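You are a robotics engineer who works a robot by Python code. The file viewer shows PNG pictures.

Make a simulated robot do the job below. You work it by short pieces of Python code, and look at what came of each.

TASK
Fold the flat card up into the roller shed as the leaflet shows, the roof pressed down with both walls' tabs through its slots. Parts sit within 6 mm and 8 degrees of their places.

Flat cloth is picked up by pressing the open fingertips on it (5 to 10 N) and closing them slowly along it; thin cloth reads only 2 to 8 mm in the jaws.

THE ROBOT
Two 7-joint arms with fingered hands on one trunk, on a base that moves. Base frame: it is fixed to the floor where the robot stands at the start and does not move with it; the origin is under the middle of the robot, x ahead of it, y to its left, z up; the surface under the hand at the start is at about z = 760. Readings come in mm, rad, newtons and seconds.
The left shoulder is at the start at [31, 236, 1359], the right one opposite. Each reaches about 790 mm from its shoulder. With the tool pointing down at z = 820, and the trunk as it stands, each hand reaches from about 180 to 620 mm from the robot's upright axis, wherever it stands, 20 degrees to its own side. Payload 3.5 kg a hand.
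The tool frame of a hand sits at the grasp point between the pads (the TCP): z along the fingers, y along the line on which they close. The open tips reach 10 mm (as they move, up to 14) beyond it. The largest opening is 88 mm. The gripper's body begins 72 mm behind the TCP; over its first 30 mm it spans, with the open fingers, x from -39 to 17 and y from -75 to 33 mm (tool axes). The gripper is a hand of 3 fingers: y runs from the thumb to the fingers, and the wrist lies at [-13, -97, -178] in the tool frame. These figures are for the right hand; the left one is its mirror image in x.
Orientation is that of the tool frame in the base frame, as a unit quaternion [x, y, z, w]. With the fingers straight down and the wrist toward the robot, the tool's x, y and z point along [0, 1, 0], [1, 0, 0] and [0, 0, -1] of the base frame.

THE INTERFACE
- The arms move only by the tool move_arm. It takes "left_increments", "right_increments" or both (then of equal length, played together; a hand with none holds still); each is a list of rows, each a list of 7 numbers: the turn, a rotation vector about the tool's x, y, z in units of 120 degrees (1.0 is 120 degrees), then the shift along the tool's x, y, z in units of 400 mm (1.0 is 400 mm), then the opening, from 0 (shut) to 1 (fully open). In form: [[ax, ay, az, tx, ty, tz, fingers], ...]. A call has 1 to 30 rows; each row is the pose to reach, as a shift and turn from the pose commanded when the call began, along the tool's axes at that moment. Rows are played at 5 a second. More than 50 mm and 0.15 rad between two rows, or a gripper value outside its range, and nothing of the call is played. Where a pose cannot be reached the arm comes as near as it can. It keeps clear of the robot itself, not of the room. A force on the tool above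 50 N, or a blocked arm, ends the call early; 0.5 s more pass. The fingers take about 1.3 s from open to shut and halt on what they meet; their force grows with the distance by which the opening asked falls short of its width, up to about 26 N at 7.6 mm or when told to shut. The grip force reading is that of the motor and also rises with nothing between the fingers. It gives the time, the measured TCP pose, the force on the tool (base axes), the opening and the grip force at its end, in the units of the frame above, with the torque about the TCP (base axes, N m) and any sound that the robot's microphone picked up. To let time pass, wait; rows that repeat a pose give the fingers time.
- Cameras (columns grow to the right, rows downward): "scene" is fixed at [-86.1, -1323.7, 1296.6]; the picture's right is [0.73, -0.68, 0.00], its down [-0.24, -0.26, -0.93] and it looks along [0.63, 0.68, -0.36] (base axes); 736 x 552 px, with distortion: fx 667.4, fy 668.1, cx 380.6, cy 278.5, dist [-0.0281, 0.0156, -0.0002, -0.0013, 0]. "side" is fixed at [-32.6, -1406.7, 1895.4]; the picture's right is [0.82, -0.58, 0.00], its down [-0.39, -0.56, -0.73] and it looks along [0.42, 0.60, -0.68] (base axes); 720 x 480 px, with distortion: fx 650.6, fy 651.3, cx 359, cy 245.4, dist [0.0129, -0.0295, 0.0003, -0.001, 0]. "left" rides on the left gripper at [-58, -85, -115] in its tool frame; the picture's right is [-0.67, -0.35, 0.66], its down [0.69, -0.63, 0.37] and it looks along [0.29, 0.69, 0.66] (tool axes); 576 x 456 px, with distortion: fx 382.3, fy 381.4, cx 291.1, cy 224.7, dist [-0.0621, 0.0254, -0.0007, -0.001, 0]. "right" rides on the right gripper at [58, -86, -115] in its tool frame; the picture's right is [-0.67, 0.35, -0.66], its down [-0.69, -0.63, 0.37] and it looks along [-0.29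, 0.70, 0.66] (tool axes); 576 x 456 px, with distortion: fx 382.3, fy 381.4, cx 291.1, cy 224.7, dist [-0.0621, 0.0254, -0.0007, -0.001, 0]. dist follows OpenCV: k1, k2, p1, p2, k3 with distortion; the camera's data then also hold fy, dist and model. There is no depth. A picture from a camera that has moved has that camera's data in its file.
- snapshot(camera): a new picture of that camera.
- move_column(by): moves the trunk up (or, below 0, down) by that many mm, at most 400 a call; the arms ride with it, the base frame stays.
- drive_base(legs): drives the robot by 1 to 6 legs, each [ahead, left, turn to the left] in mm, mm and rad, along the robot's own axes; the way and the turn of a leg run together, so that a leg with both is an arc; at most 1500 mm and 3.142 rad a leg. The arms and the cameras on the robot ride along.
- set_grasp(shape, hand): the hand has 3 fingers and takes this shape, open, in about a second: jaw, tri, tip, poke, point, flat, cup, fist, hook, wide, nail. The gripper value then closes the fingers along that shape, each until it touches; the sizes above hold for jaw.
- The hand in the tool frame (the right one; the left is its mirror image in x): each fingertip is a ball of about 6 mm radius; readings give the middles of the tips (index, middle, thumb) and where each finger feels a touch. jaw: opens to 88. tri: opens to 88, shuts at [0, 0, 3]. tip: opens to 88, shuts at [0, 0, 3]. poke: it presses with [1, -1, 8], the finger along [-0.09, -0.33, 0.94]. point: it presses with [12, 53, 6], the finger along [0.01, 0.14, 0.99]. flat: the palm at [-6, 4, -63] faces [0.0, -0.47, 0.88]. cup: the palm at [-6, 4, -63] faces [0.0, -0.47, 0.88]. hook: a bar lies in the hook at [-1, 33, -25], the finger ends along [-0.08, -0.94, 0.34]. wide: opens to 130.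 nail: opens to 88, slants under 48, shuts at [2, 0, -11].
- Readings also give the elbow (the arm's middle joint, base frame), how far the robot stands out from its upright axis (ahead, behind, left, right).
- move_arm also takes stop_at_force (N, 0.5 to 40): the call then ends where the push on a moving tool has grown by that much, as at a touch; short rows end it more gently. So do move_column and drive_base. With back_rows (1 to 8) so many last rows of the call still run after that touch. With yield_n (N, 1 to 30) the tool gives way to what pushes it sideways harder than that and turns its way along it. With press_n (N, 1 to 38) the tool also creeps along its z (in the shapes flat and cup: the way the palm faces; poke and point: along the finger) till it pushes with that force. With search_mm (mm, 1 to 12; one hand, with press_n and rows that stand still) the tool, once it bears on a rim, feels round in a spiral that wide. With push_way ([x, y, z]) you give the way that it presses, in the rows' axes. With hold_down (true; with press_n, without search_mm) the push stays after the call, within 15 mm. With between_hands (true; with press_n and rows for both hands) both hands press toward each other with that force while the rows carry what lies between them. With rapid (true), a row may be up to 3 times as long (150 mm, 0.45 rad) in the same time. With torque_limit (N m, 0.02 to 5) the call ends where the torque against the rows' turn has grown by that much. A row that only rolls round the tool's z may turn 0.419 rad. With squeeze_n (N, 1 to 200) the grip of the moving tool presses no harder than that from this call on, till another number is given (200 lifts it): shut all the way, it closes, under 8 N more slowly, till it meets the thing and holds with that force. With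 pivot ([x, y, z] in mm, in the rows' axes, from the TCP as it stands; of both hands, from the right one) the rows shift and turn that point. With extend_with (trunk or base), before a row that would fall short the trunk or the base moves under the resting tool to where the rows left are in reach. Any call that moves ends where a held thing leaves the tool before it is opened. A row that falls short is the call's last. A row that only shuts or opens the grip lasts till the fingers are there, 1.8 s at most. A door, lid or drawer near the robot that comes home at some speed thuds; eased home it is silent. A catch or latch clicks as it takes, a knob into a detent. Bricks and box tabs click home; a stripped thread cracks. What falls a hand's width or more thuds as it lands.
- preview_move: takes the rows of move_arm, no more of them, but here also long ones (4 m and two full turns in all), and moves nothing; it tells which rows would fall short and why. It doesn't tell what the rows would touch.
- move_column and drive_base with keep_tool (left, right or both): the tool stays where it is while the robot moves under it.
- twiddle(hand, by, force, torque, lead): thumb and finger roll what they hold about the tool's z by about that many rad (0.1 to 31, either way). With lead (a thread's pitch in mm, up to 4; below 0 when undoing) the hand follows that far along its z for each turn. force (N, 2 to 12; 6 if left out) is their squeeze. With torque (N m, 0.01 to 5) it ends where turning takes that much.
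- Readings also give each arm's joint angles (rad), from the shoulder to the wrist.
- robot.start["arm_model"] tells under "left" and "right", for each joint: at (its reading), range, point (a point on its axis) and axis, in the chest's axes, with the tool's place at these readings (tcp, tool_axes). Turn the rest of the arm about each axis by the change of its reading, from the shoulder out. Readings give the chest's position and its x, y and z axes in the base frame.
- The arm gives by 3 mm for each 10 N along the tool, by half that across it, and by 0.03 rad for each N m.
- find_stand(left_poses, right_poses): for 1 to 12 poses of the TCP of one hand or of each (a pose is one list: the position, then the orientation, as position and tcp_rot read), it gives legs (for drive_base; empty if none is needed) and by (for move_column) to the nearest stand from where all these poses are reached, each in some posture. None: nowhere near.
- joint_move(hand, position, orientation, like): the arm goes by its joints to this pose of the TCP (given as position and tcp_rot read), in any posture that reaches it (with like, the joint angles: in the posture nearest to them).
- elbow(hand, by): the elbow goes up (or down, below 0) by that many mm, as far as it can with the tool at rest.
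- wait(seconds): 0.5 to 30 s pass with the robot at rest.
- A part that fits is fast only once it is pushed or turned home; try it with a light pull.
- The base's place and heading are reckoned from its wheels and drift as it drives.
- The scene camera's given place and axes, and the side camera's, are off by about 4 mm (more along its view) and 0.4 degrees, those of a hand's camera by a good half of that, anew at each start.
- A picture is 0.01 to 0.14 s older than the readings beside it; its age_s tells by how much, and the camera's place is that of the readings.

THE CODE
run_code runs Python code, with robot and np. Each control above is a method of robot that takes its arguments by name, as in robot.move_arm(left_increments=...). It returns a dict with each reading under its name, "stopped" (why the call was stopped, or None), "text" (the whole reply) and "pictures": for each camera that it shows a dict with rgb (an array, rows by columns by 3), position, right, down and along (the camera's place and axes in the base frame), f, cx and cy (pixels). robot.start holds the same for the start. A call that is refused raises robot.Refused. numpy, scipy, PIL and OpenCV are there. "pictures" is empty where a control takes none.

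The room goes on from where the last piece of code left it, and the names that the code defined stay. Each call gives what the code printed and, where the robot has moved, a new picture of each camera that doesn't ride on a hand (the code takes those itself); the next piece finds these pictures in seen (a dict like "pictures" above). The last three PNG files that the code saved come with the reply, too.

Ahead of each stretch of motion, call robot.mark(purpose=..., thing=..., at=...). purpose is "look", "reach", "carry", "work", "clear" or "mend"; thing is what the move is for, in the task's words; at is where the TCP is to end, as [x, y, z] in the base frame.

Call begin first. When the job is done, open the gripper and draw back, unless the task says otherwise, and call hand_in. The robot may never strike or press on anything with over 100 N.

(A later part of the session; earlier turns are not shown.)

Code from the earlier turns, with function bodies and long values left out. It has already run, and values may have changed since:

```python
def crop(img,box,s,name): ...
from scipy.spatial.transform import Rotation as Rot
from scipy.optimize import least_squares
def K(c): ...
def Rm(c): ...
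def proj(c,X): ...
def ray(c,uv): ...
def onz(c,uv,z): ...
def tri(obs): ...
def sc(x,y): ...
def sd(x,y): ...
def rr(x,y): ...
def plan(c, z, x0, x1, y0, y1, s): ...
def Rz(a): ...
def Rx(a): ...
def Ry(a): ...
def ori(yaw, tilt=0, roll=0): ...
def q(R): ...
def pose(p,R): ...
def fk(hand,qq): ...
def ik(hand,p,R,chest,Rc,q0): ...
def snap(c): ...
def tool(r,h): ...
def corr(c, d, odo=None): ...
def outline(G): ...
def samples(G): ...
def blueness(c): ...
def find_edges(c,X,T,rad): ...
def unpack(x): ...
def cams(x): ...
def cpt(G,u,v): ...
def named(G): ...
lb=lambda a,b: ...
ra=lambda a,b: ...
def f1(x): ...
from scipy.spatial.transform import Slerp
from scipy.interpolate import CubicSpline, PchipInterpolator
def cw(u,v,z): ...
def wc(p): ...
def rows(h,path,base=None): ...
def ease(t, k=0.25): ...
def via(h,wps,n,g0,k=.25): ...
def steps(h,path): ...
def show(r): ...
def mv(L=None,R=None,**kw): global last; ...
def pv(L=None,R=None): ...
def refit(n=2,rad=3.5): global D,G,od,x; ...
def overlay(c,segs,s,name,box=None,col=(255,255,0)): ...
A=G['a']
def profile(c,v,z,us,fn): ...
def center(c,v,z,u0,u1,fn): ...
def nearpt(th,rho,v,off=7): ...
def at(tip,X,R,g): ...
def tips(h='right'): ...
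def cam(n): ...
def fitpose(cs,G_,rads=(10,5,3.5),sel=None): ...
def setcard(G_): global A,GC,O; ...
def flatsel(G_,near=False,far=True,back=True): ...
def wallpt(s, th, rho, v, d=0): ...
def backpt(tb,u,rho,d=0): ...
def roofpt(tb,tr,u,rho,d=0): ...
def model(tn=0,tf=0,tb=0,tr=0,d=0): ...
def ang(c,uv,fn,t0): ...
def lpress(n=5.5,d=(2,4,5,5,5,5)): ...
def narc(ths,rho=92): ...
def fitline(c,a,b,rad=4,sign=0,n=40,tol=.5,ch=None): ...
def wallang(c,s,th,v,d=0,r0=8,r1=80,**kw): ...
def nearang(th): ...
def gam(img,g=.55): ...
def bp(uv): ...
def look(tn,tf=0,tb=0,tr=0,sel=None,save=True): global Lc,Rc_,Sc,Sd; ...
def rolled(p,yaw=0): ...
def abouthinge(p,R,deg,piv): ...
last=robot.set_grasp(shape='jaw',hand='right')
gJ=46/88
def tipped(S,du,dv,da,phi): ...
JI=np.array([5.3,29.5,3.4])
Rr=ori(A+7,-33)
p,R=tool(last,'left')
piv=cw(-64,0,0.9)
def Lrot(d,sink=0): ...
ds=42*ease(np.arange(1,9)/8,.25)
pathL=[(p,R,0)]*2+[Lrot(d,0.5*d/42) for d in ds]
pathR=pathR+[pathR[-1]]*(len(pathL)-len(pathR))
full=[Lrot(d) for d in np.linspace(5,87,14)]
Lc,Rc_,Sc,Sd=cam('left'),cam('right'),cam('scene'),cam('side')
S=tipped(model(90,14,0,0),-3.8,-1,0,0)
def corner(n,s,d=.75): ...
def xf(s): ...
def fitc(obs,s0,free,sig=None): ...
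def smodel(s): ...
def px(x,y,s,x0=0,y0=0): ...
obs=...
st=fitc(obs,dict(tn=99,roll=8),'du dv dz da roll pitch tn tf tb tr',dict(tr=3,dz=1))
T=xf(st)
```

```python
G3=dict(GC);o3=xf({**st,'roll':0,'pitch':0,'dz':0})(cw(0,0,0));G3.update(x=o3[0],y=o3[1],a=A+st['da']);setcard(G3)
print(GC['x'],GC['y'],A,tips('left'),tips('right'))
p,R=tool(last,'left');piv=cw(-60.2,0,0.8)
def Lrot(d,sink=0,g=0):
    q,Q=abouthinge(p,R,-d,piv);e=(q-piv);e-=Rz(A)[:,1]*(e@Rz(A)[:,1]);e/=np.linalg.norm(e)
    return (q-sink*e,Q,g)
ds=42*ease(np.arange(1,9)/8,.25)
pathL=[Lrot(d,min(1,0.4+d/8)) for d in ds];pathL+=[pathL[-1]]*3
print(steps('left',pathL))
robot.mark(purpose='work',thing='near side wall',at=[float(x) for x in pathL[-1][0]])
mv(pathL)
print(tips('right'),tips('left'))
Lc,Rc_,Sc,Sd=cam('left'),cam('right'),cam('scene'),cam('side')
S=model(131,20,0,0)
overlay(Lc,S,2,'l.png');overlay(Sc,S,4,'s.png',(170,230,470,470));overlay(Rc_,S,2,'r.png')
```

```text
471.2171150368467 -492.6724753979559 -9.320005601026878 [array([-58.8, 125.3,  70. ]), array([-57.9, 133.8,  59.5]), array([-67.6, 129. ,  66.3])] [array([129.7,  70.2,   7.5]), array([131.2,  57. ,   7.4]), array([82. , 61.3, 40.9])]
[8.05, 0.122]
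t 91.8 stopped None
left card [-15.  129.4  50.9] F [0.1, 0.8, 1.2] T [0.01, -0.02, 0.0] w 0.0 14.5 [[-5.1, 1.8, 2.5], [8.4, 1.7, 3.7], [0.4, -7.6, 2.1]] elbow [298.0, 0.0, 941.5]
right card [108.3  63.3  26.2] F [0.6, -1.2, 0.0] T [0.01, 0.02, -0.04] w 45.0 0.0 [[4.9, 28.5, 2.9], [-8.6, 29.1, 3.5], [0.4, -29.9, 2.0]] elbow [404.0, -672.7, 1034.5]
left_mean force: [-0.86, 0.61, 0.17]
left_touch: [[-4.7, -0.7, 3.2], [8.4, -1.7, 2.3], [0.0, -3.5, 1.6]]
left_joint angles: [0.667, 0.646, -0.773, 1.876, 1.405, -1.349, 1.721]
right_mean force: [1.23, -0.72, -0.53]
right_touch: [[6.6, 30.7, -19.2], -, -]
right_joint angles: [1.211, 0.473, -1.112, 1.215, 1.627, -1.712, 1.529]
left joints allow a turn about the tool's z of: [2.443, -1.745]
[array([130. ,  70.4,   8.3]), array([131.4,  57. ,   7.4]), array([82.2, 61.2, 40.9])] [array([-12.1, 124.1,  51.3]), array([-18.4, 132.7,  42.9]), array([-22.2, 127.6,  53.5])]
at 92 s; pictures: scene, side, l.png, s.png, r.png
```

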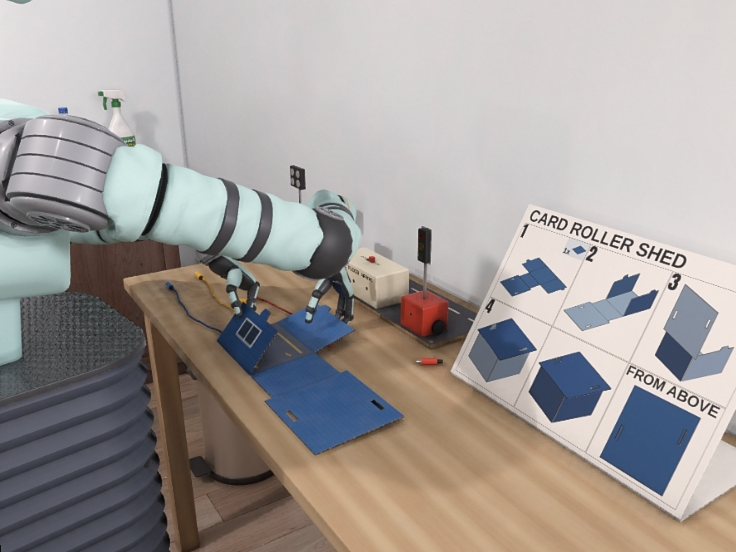

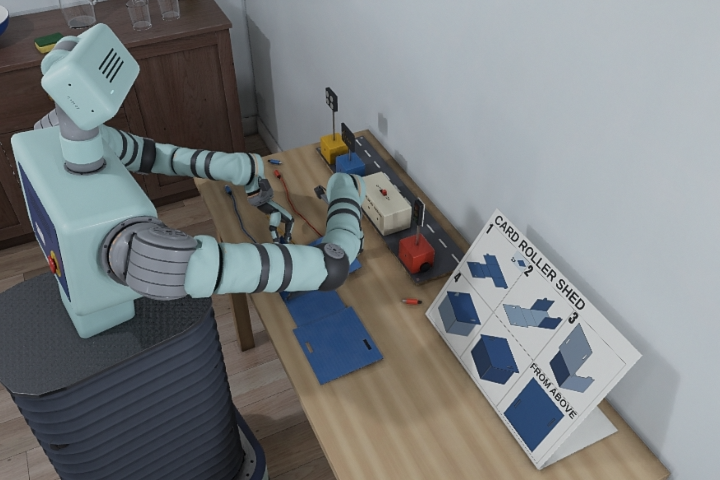

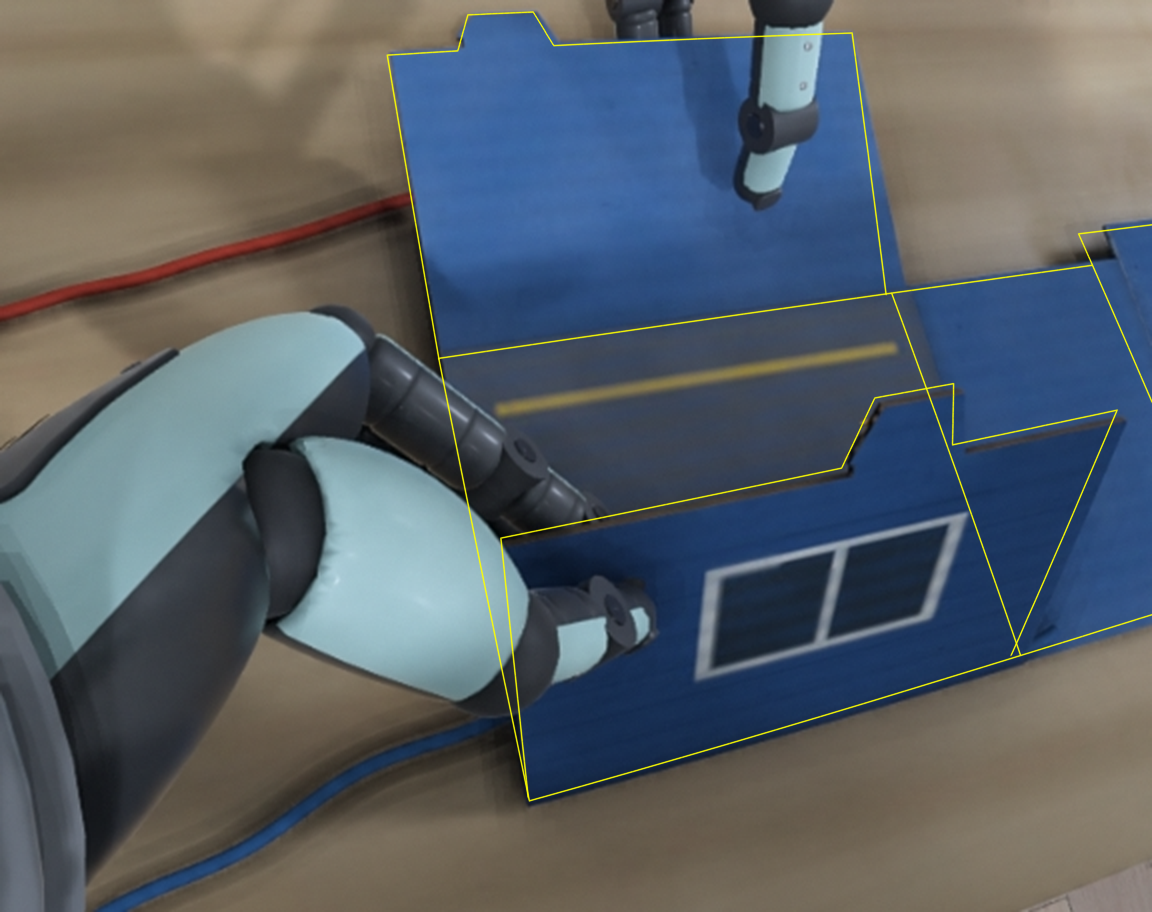

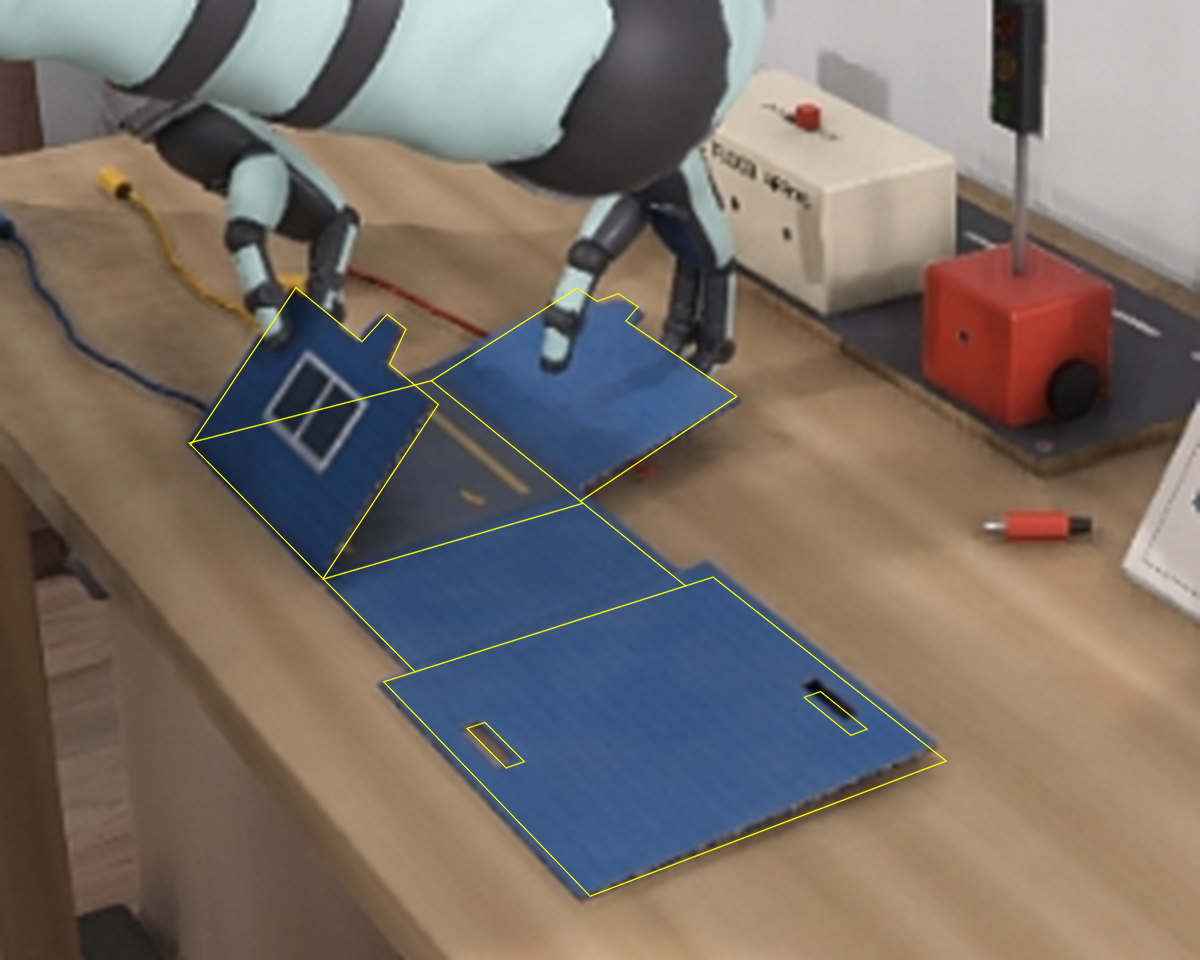

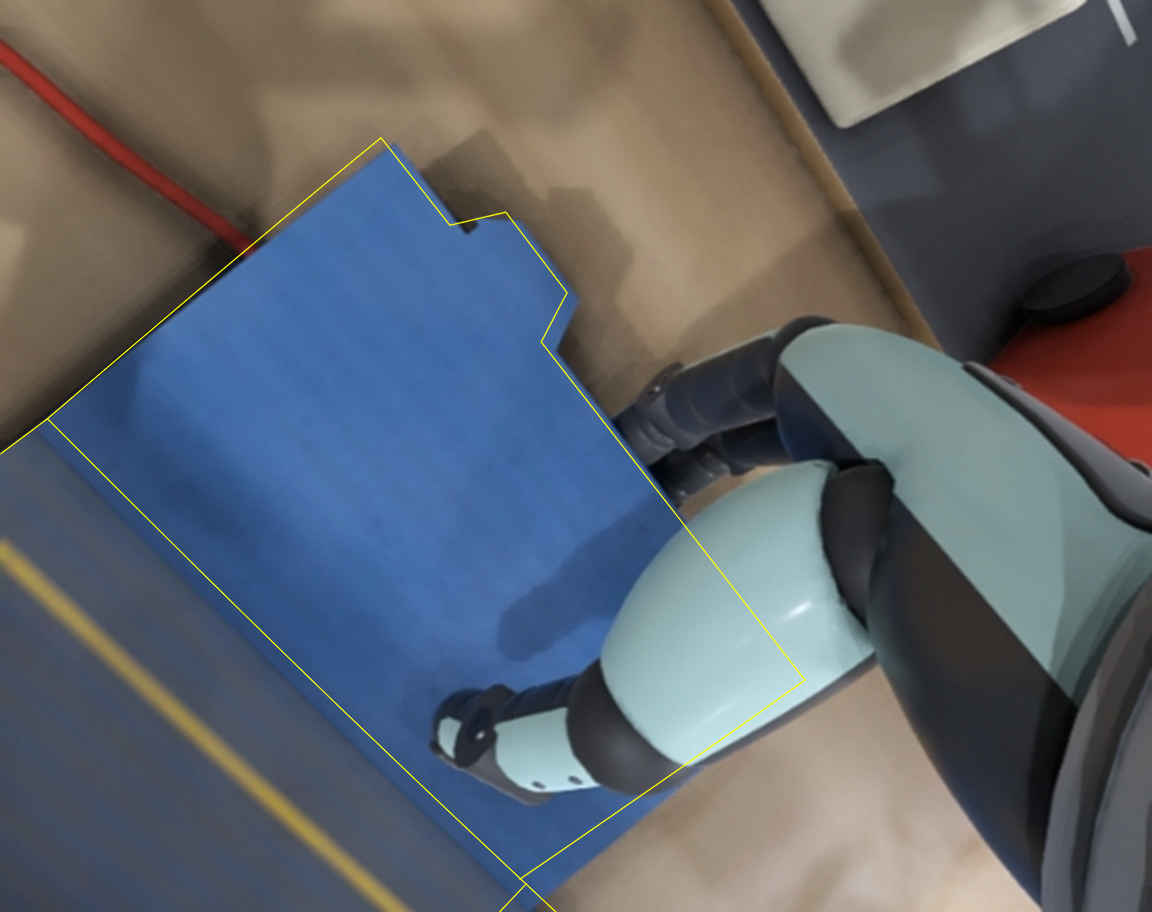

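```python
gO=24/88
back=[(42,1,0),(42,1,0)]+[(d,s_,g) for d,s_,g in zip(42*(1-ease(np.arange(1,8)/7,.2)),[1,.8,.5,.2,0,0,0],[0,0,0,0,.1,gO,gO])]
pathL=[Lrot(d,s_,g) for d,s_,g in back]
pe,Re,_=pathL[-1]
def via0(p0,R_,g0,wps,n,k=.25):
    W_=[(p0,R_,g0)]+list(wps);d=[0]
    for a,b in zip(W_[:-1],W_[1:]):
        d.append(d[-1]+max(np.linalg.norm(np.array(b[0])-a[0]),330*Rot.from_matrix(a[1].T@b[1]).magnitude(),1))
    d=np.array(d)/d[-1];s=np.clip(ease(np.arange(1,n+1)/n,k),0,1)
    Pp=PchipInterpolator(d,np.array([w[0] for w in W_]))(s);Rr=Slerp(d,Rot.from_matrix([w[1] for w in W_]))(s).as_matrix()
    return list(zip(Pp,Rr,np.interp(s,d,[w[2] for w in W_])))
R45=rolled(45)
print(wc(pe),np.degrees(Rot.from_matrix(Re.T@R45).as_rotvec()))
pathL+=via0(pe,Re,gO,[(cw(-60,160,62),Re,gO),(cw(-48,167,50),R45,gO*.6),(cw(-25,160,34),R45,0),(cw(-12,140,27),R45,0),(cw(-12,133,21),R45,0)],11)
for q_,Q_,g_ in pathL: print(wc(q_),round(g_,2))
pv(pathL)
```

```text
[-60.6 130.5  67.7] [ 9.4  1.1 -3.3]
[-16.4 130.5  50.1] 0
[-16.4 130.5  50.1] 0
[-18.8 130.5  52.1] 0
[-25.3 130.5  57. ] 0
[-32.8 130.5  61.3] 0
[-40.8 130.5  64.7] 0
[-49.3 130.5  66.8] 0.1
[-57.5 130.5  67.7] 0.27
[-60.6 130.5  67.7] 0.27
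[-60.8 134.8  67.1] 0.27
[-61.1 147.3  65.2] 0.27
[-60.1 159.9  62.1] 0.27
[-57.2 163.1  58.8] 0.24
[-54.  165.3  55.5] 0.2
[-49.2 166.8  51. ] 0.17
[-36.9 165.2  41.9] 0.08
[-22.3 157.6  32.6] 0.0
[-13.  143.5  28.5] 0.0
[-11.7 135.5  23.5] 0.0
[-12. 133.  21.] 0.0
[18.837, 0.131]
every row is in reach
left fingertips at the last pose, as now bent (base frame): [[482.0, -365.0, 781.0], [484.0, -355.0, 771.0], [474.0, -359.0, 778.0]]
at 92 s; pictures: scene, side
```

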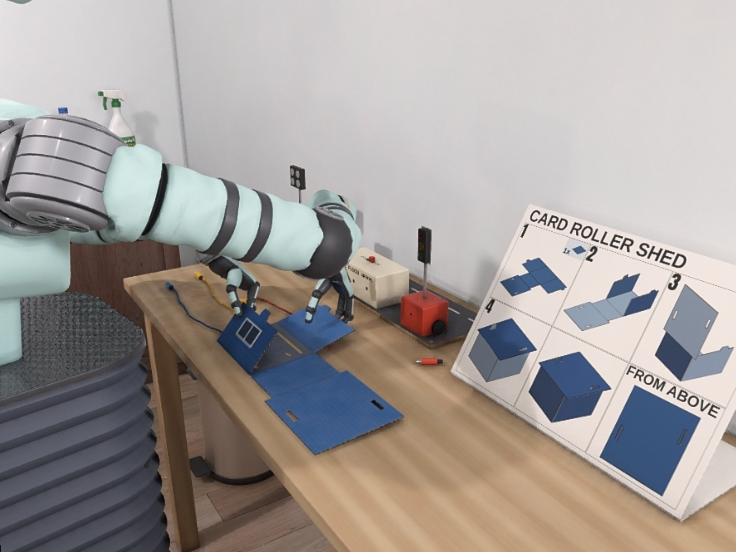

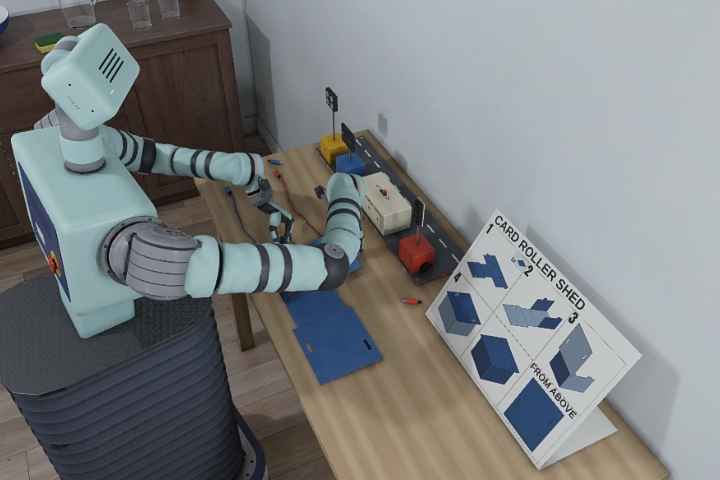

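```python
pn,Rn=tool(last,'left');pathL[0]=(pn,Rn,0);pathL[1]=(pn,Rn,0)
robot.mark(purpose='reach',thing='floor of the card',at=[float(x) for x in pathL[-1][0]])
mv(pathL)
print(tips('right'),tips('left'))
Lc,Rc_,Sc,Sd=cam('left'),cam('right'),cam('scene'),cam('side')
S=model(91,20,0,0)
overlay(Lc,S,2,'l.png');overlay(Sc,S,4,'s.png',(170,230,470,470));overlay(Rc_,S,2,'r.png')
```

```text
t 96.3 stopped None
left card [-11.7 133.1  21.2] F [-0.1, -0.1, 1.7] T [0.04, 0.0, -0.01] w 0.0 13.9 [[-5.1, 1.8, 2.5], [10.1, 0.8, 2.7], [0.0, -5.0, 2.6]] elbow [234.3, 18.8, 914.9]
right card [108.   63.4  26. ] F [-0.5, 0.5, -0.4] T [0.0, 0.05, 0.01] w 45.6 0.0 [[4.7, 29.4, 2.9], [-8.6, 29.1, 3.5], [0.4, -29.9, 2.0]] elbow [408.8, -671.2, 1033.6]
left_touch: [-, [8.8, -0.9, 6.2], -]
left_joint angles: [0.436, 0.679, -0.82, 1.946, 0.745, -0.74, 1.354]
right_joint angles: [1.211, 0.473, -1.112, 1.213, 1.627, -1.71, 1.527]
left joints allow a turn about the tool's z of: [5.411, -1.396]
[array([130.6,  70.3,   7.6]), array([131.2,  57. ,   7.2]), array([82. , 61.3, 40.7])] [array([ -9.9, 127.8,  23.1]), array([-11. , 138.4,  12.2]), array([-16.7, 131.3,  19.4])]
at 97 s; pictures: scene, side, l.png, s.png, r.png
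```

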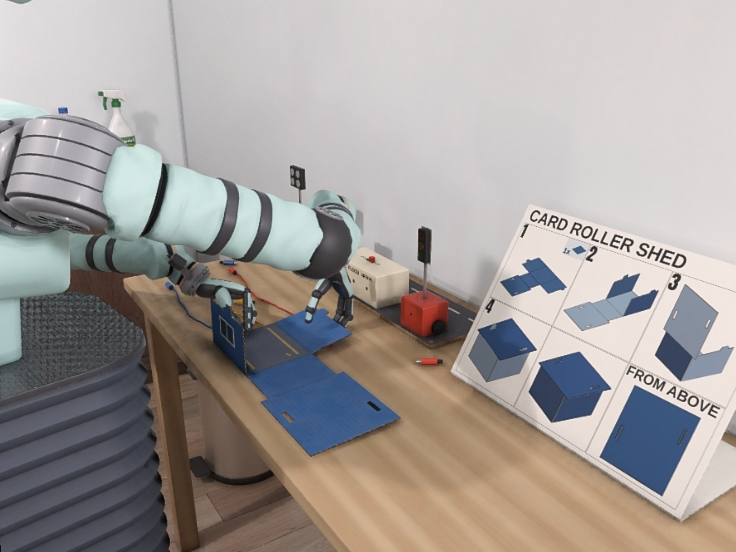

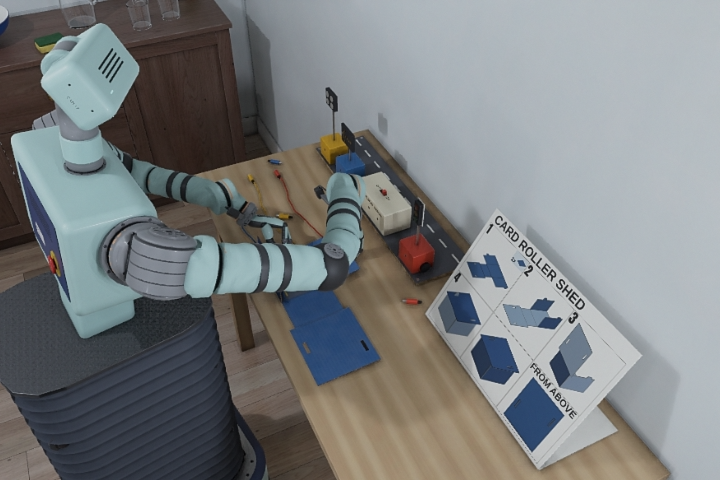

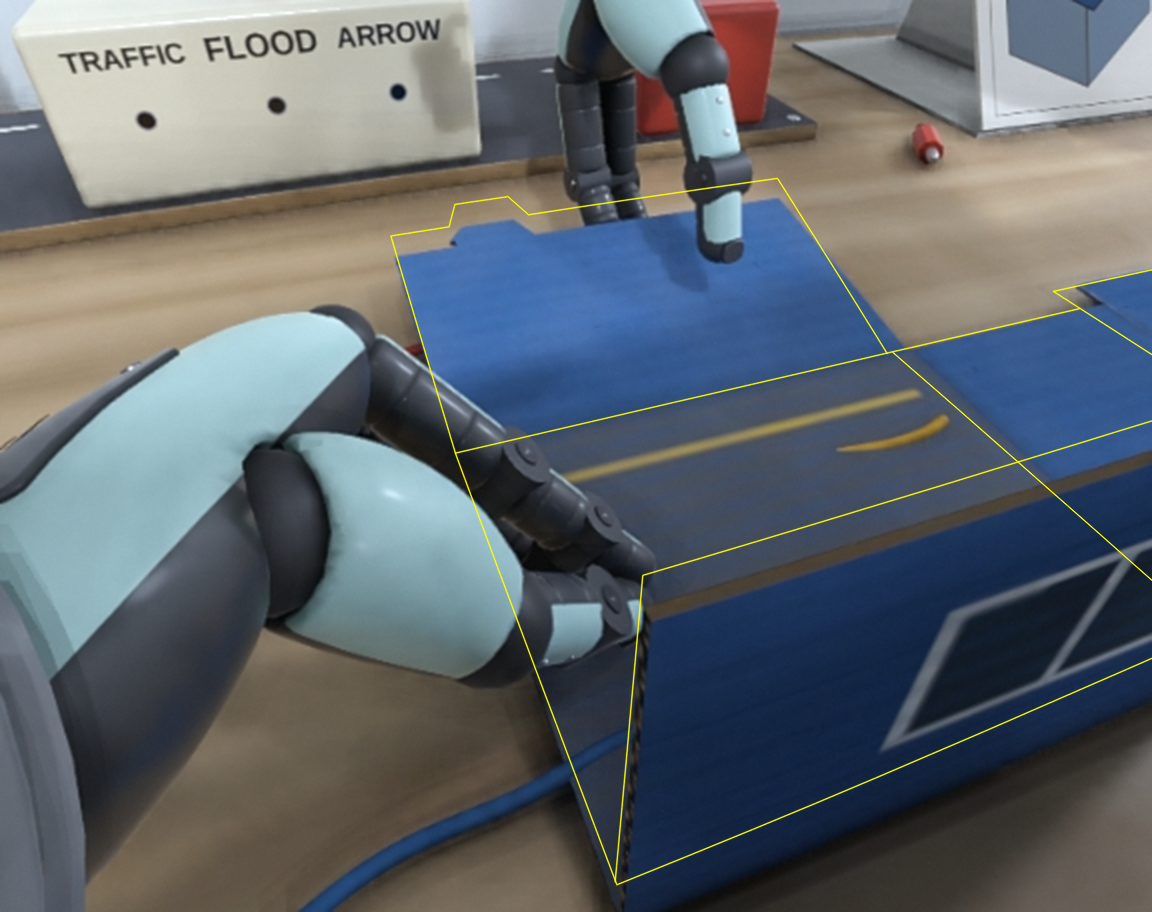

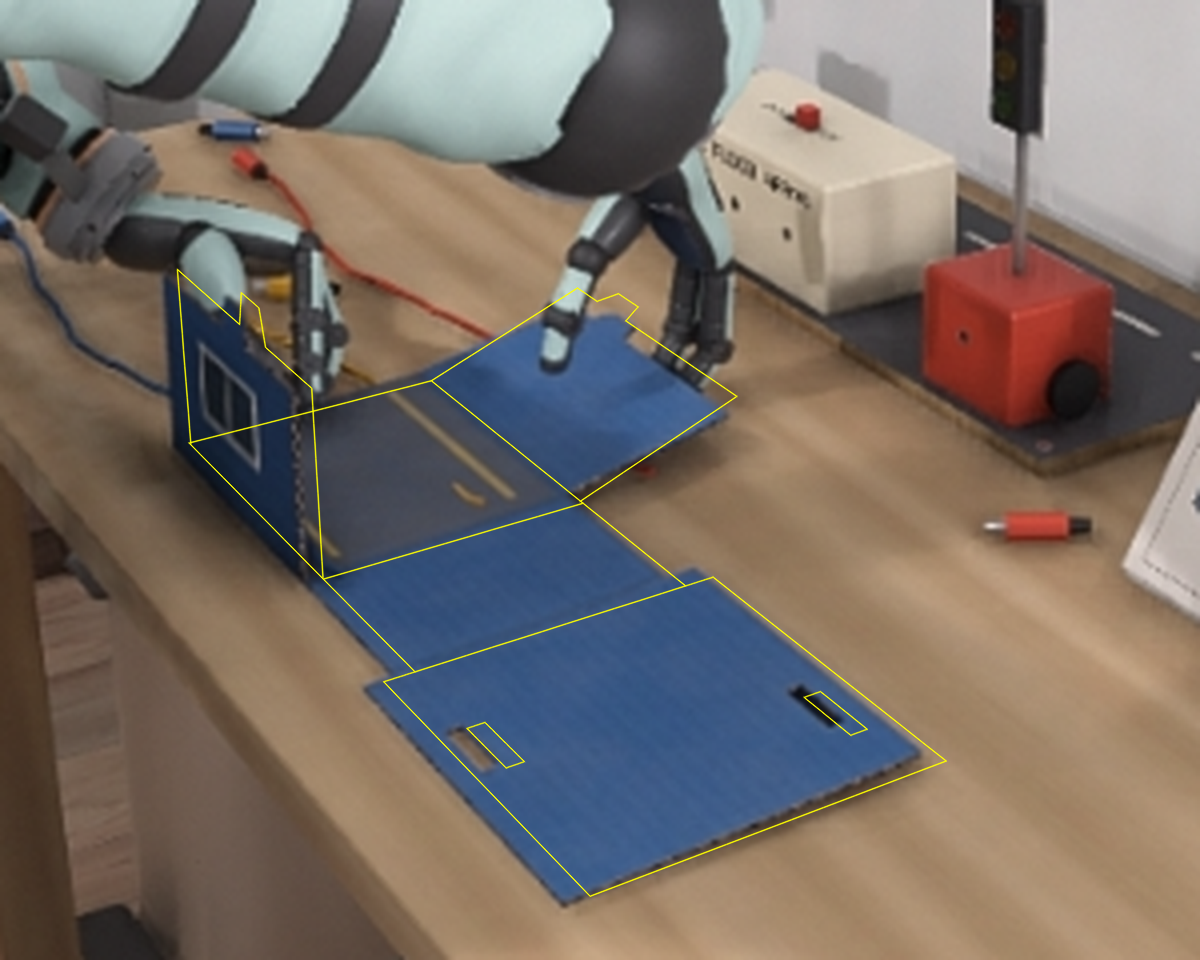

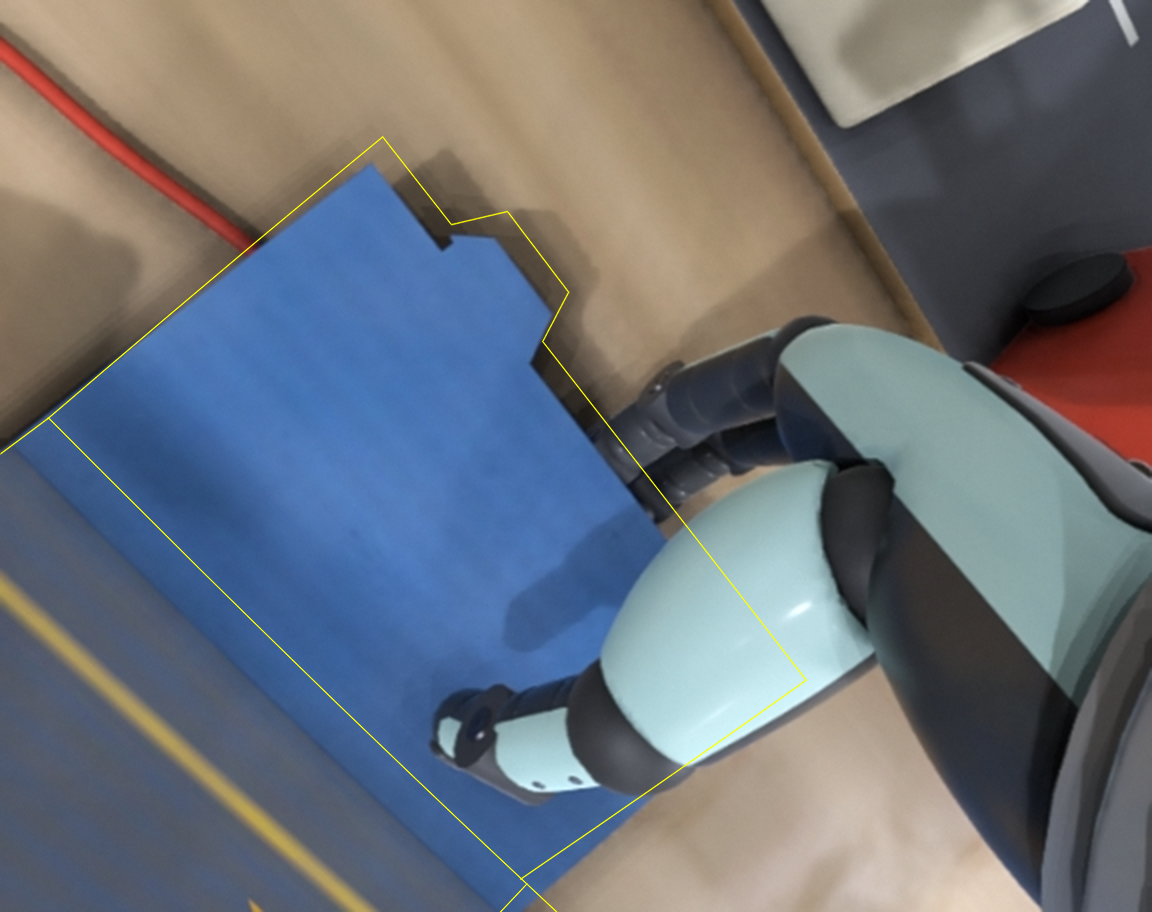

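```python
obs=[(Lc,'nFT',px(646,608,2),0.75),(Lc,'fFT',px(398,257,2),0),(Lc,'fBT',px(780,199,2),0),(Lc,'fBB',px(903,349,2),0),(Lc,'rfC',px(1075,288,2),0),
(Rc_,'fFT',px(373,164,2),0),(Rc_,'fFB',px(8,440,2),0),
(Sc,'fBT',px(730,414,4,170,230)),(Sc,'rfE',px(921,753,4,170,230)),(Sc,'rnE',px(565,905,4,170,230)),(Sc,'rfC',px(693,568,4,170,230)),(Sc,'rnC',px(364,689,4,170,230)),(Sc,'nBT',px(296,392,4,170,230)),(Sc,'nFT',px(164,276,4,170,230))]
st=fitc(obs,dict(tn=91,roll=1,tf=14),'du dv da roll tn tf')
T=xf(st)
for n in 'nFB nBB fFB fBB fFT fBT nFT'.split(): print(n,wc(T(corner(n,st))))
overlay(Lc,smodel(st),2,'l.png');overlay(Sc,smodel(st),4,'s.png',(170,230,470,470))
```

```text
{'du': -6.03, 'dv': 1.26, 'da': -0.57, 'roll': 2.89, 'tn': 95.76, 'tf': 7.83}
[('nFT', [0.3, 0.0]), ('fFT', [-0.5, 0.4]), ('fBT', [0.3, 0.2]), ('fBB', [1.4, 0.6]), ('rfC', [1.3, -0.9]), ('fFT', [-0.9, -2.3]), ('fFB', [0.7, -0.8]), ('fBT', [0.2, 0.2]), ('rfE', [0.6, 0.5]), ('rnE', [-0.8, 0.5]), ('rfC', [0.4, 0.4]), ('rnC', [-0.5, 0.0]), ('nBT', [0.4, -0.5]), ('nFT', [0.9, -1.5])]
nFB [-65.9 150.9   0.7]
nBB [-67.4   3.5   0.7]
fFB [ 54.  149.7   6.8]
fBB [52.6  2.3  6.8]
fFT [137.6 148.9  22.6]
fBT [136.1   1.5  22.6]
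nFT [-61.7 150.8  85.7]
at 97 s; pictures: l.png, s.png
```

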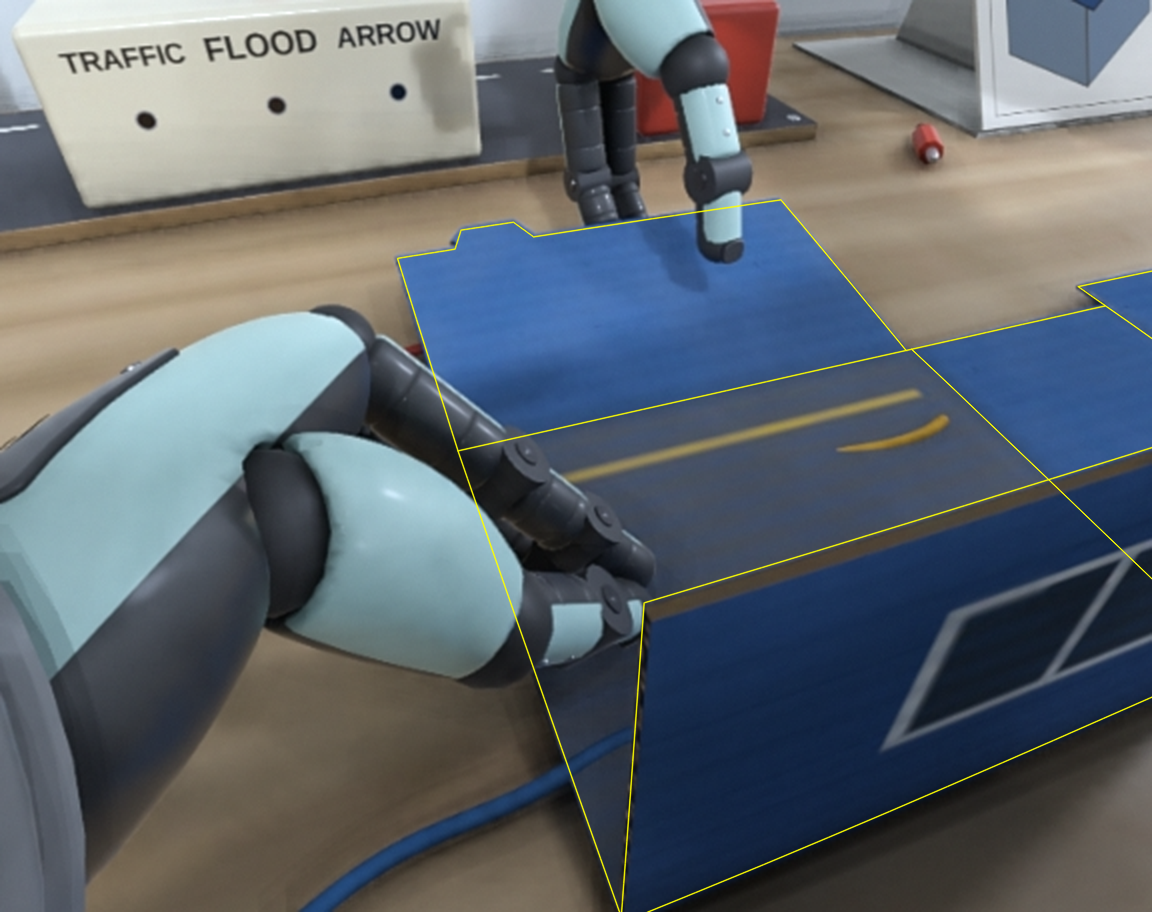

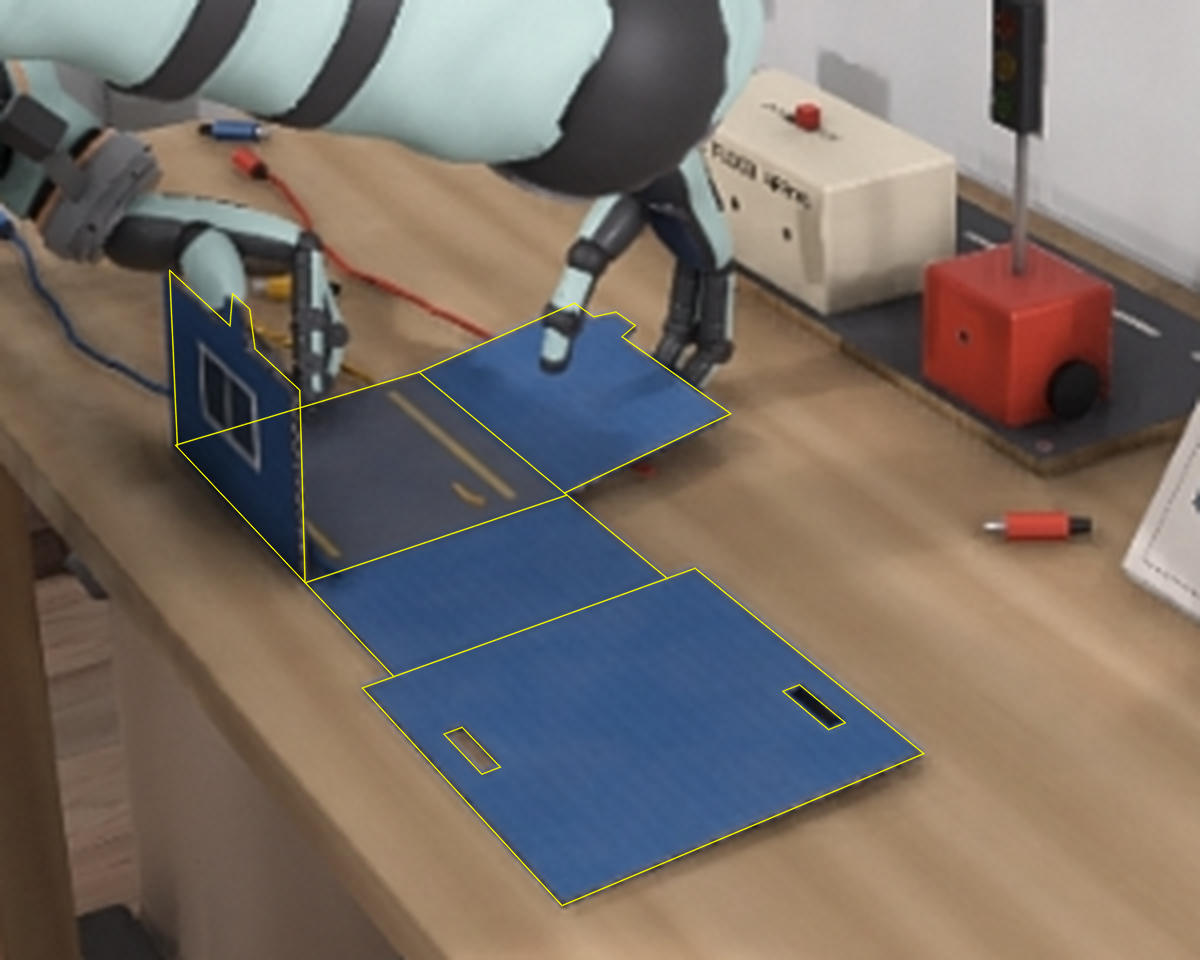

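```python
G3=dict(GC);o3=xf({**st,'roll':0,'pitch':0,'dz':0})(cw(0,0,0));G3.update(x=o3[0],y=o3[1],a=A+st['da']);setcard(G3)
print(GC['x'],GC['y'],A,tips('left'),tips('right'))
p,R=tool(last,'left')
def ontool(c,uv,x,p,R):
    d=R.T@ray(c,uv)[0];o=R.T@(c['position']-p);return o+d*(x-o[0])/d[0]
for nm,uv,x in [('iDIP',(603,519),-12),('iPIP',(528,455),-13),('iMCP',(385,365),-13),('itip',(638,566),-5),('tIP',(614,602),-8),('tMCP',(510,635),0),('tfat',(470,682),-3),('tbase',(270,620),-3)]:
    q=ontool(Lc,px(*uv,2),x,p,R);print(nm,np.round(q,1),wc(p+R@q))
p,R=tool(last,'right')
for nm,uv,x in [('iPIP',(662,380),12),('iMCP',(800,330),12)]:
    q=ontool(Rc_,px(*uv,2),x,p,R);print(nm,np.round(q,1),wc(p+R@q))
crop(Sc['rgb'],(200,270,280,350),12,'s.png');crop(Sd['rgb'],(220,190,320,270),10,'l.png')
```

```text
464.1029267221019 -490.8254337412493 -9.8870079839979 [array([ -3.8, 127.1,  23.1]), array([ -5. , 137.7,  12.2]), array([-10.7, 130.5,  19.4])] [array([137.2,  71. ,   7.6]), array([138. ,  57.7,   7.2]), array([88.7, 61.6, 40.7])]
iDIP [-12.    2.8 -12. ] [ -2.9 132.4  38.2]
iPIP [-13.   11.1 -29.8] [  5.3 144.5  51.5]
iMCP [-13.   16.9 -60.6] [ 10.9 166.3  73.2]
itip [-5.   3.5  7.6] [ -2.1 123.6  19.4]
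tIP [ -8.  -16.1 -15.7] [-21.8 137.6  38.1]
tMCP [  0.  -22.3 -36.3] [-28.3 157.7  47. ]
tfat [ -3.  -36.1 -51.6] [-42.2 166.2  60. ]
tbase [ -3.  -33.7 -78.9] [-40.  185.6  79.3]
iPIP [ 12.   37.3 -30.8] [161.3  80.7  31.5]
iMCP [ 12.   24.7 -67.2] [170.6  81.6  68.9]
at 97 s; pictures: s.png, l.png
```

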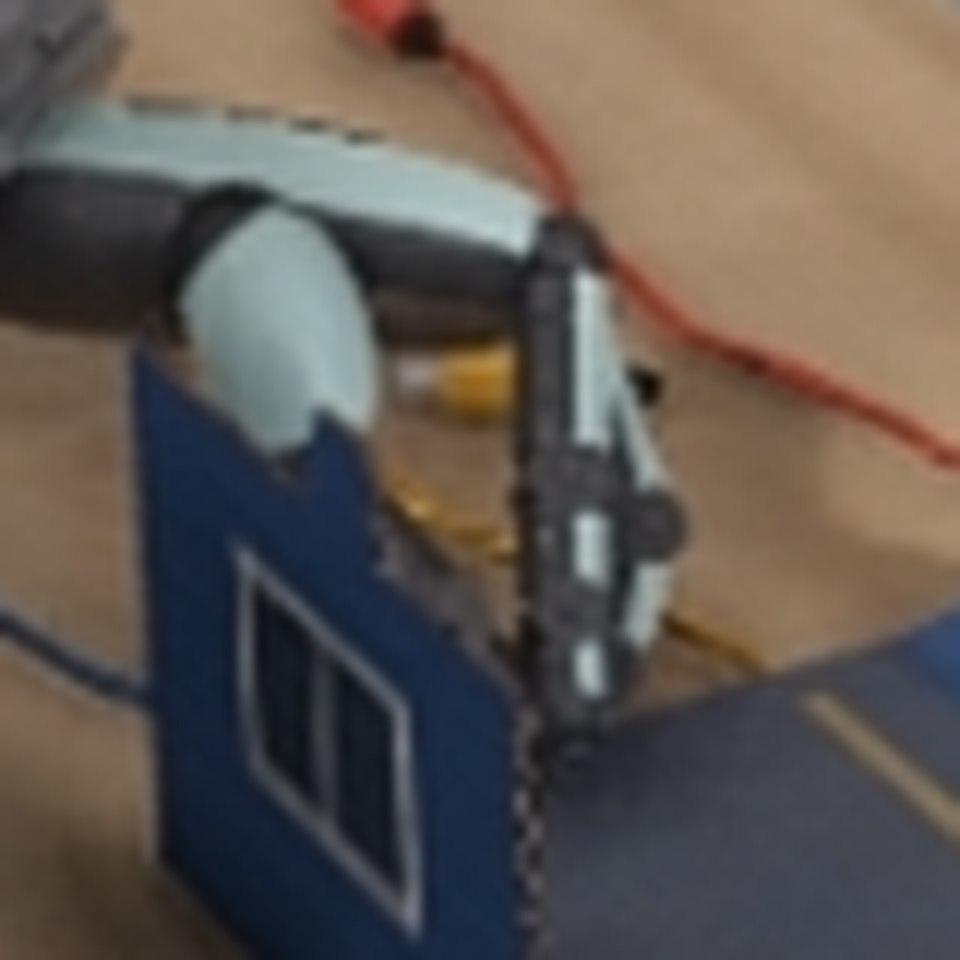

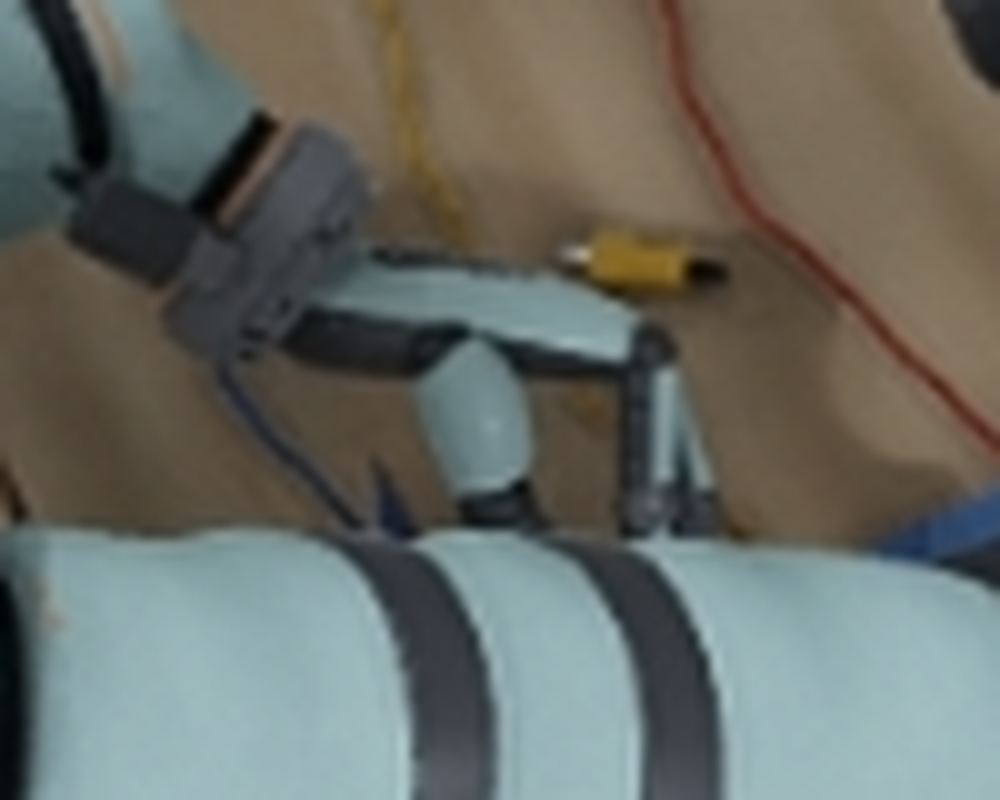

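```python
robot.mark(purpose='work',thing='floor of the card',at=[float(x) for x in tool(last,'left')[0]+[0,0,-5]])
lpress(9,(2,4,5,5,5))
print(tips('left'),tips('right'))
look(95,14,sel=flatsel(GC,far=False))
nearang(95)
Rr=ori(A+7,-33)
ths=15+(130-15)*ease(np.arange(1,17)/16,.2)
arc=[at(JI,wallpt(1,t,np.interp(t,[15,60,130],[76,76,70]),71,d=np.interp(t,[15,45,130],[13,8.5,7.5])),Rr,gJ) for t in ths]
print(wc(arc[0][0]),wc(tool(last,'right')[0]),wc(arc[-1][0]))
print(steps('right',arc));print(robot.preview_move(right_increments=rows('right',arc))['text'])
```

```text
t 98.2 stopped None
left card [ -4.5 131.4  16.5] F [2.1, -1.2, 11.2] T [0.02, 0.0, 0.0] w 0.0 13.9 [[-5.8, -0.5, 2.7], [9.4, -0.2, 1.7], [1.2, 0.6, 0.8]] elbow [232.7, 14.0, 913.0]
right card [114.7  63.7  26.1] F [1.7, 0.1, -0.2] T [0.0, 0.03, -0.02] w 45.3 0.0 [[4.7, 27.9, 2.8], [-8.6, 29.1, 3.5], [0.4, -29.9, 2.0]] elbow [408.0, -674.0, 1030.8]
left_mean force: [1.01, -0.9, 10.11]
left_still pressing with: 9
left_touch: [-, [10.0, -1.0, 4.7], -]
left_joint angles: [0.435, 0.675, -0.824, 1.932, 0.74, -0.723, 1.342]
right_mean force: [0.65, 0.14, -0.45]
right_touch: [[5.9, 29.6, -11.0], -, -]
right_joint angles: [1.211, 0.471, -1.112, 1.211, 1.627, -1.71, 1.525]
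left joints allow a turn about the tool's z of: [5.411, -1.571]
[array([ -4.9, 125.4,  18.7]), array([ -4.8, 136.8,   8.7]), array([ -3.9, 131.7,  15.1])] [array([135.9,  70.6,   8.6]), array([138. ,  57.5,   7.3]), array([88.6, 61.3, 40.7])]
[146, 123] [463.51, -490.44, -9.93] 0.06
[145, 128] [463.46, -490.44, -9.91] 0.02
[145, 128] [463.45, -490.43, -9.91] 0.02
left front 1 (np.float64(95.86), np.float64(-61.1), 24, 39)
left front -1 (np.float64(95.03), np.float64(-59.12), 29, 39)
Traceback (most recent call last):
  File "code32", line 9, in nearang
    print('left back',wallang(Lc,-1,th,GC['g'],d=1.5,rad=6,sign=1))
                      ~~~~~~~^^^^^^^^^^^^^^^^^^^^^^^^^^^^^^^^^^^^^
  File "code31", line 18, in wallang
    m,Q,n=fitline(c,wallpt(s,th,r0,v,d),wallpt(s,th,r1,v,d),**kw);mc=m@Rz(A)
          ~~~~~~~^^^^^^^^^^^^^^^^^^^^^^^^^^^^^^^^^^^^^^^^^^^^^^^^
  File "code31", line 12, in fitline
    Q=np.array(Q);N=ray(c,Q);best=None;rng=np.random.default_rng(0)
                    ~~~^^^^^
  File "code3", line 14, in ray
    n=cv2.undistortPoints(np.array(uv,float).reshape(-1,1,2),K(c),np.array(c['dist'],float)).reshape(-1,2)
      ~~~~~~~~~~~~~~~~~~~^^^^^^^^^^^^^^^^^^^^^^^^^^^^^^^^^^^^^^^^^^^^^^^^^^^^^^^^^^^^^^^^^^^
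cv2.error: OpenCV(4.12.0) /io/opencv/modules/calib3d/src/undistort.dispatch.cpp:347: error: (-215:Assertion failed) CV_IS_MAT(_src) && CV_IS_MAT(_dst) && (_src->rows == 1 || _src->cols == 1) && (_dst->rows == 1 || _dst->cols == 1) && _src->cols + _src->rows - 1 == _dst->rows + _dst->cols - 1 && (CV_MAT_TYPE(_src->type) == CV_32FC2 || CV_MAT_TYPE(_src->type) == CV_64FC2) && (CV_MAT_TYPE(_dst->type) == CV_32FC2 || CV_MAT_TYPE(_dst->type) == CV_64FC2) in function 'cvUndistortPointsInternal'
at 98 s; pictures: scene, side, l.png, r.png
```

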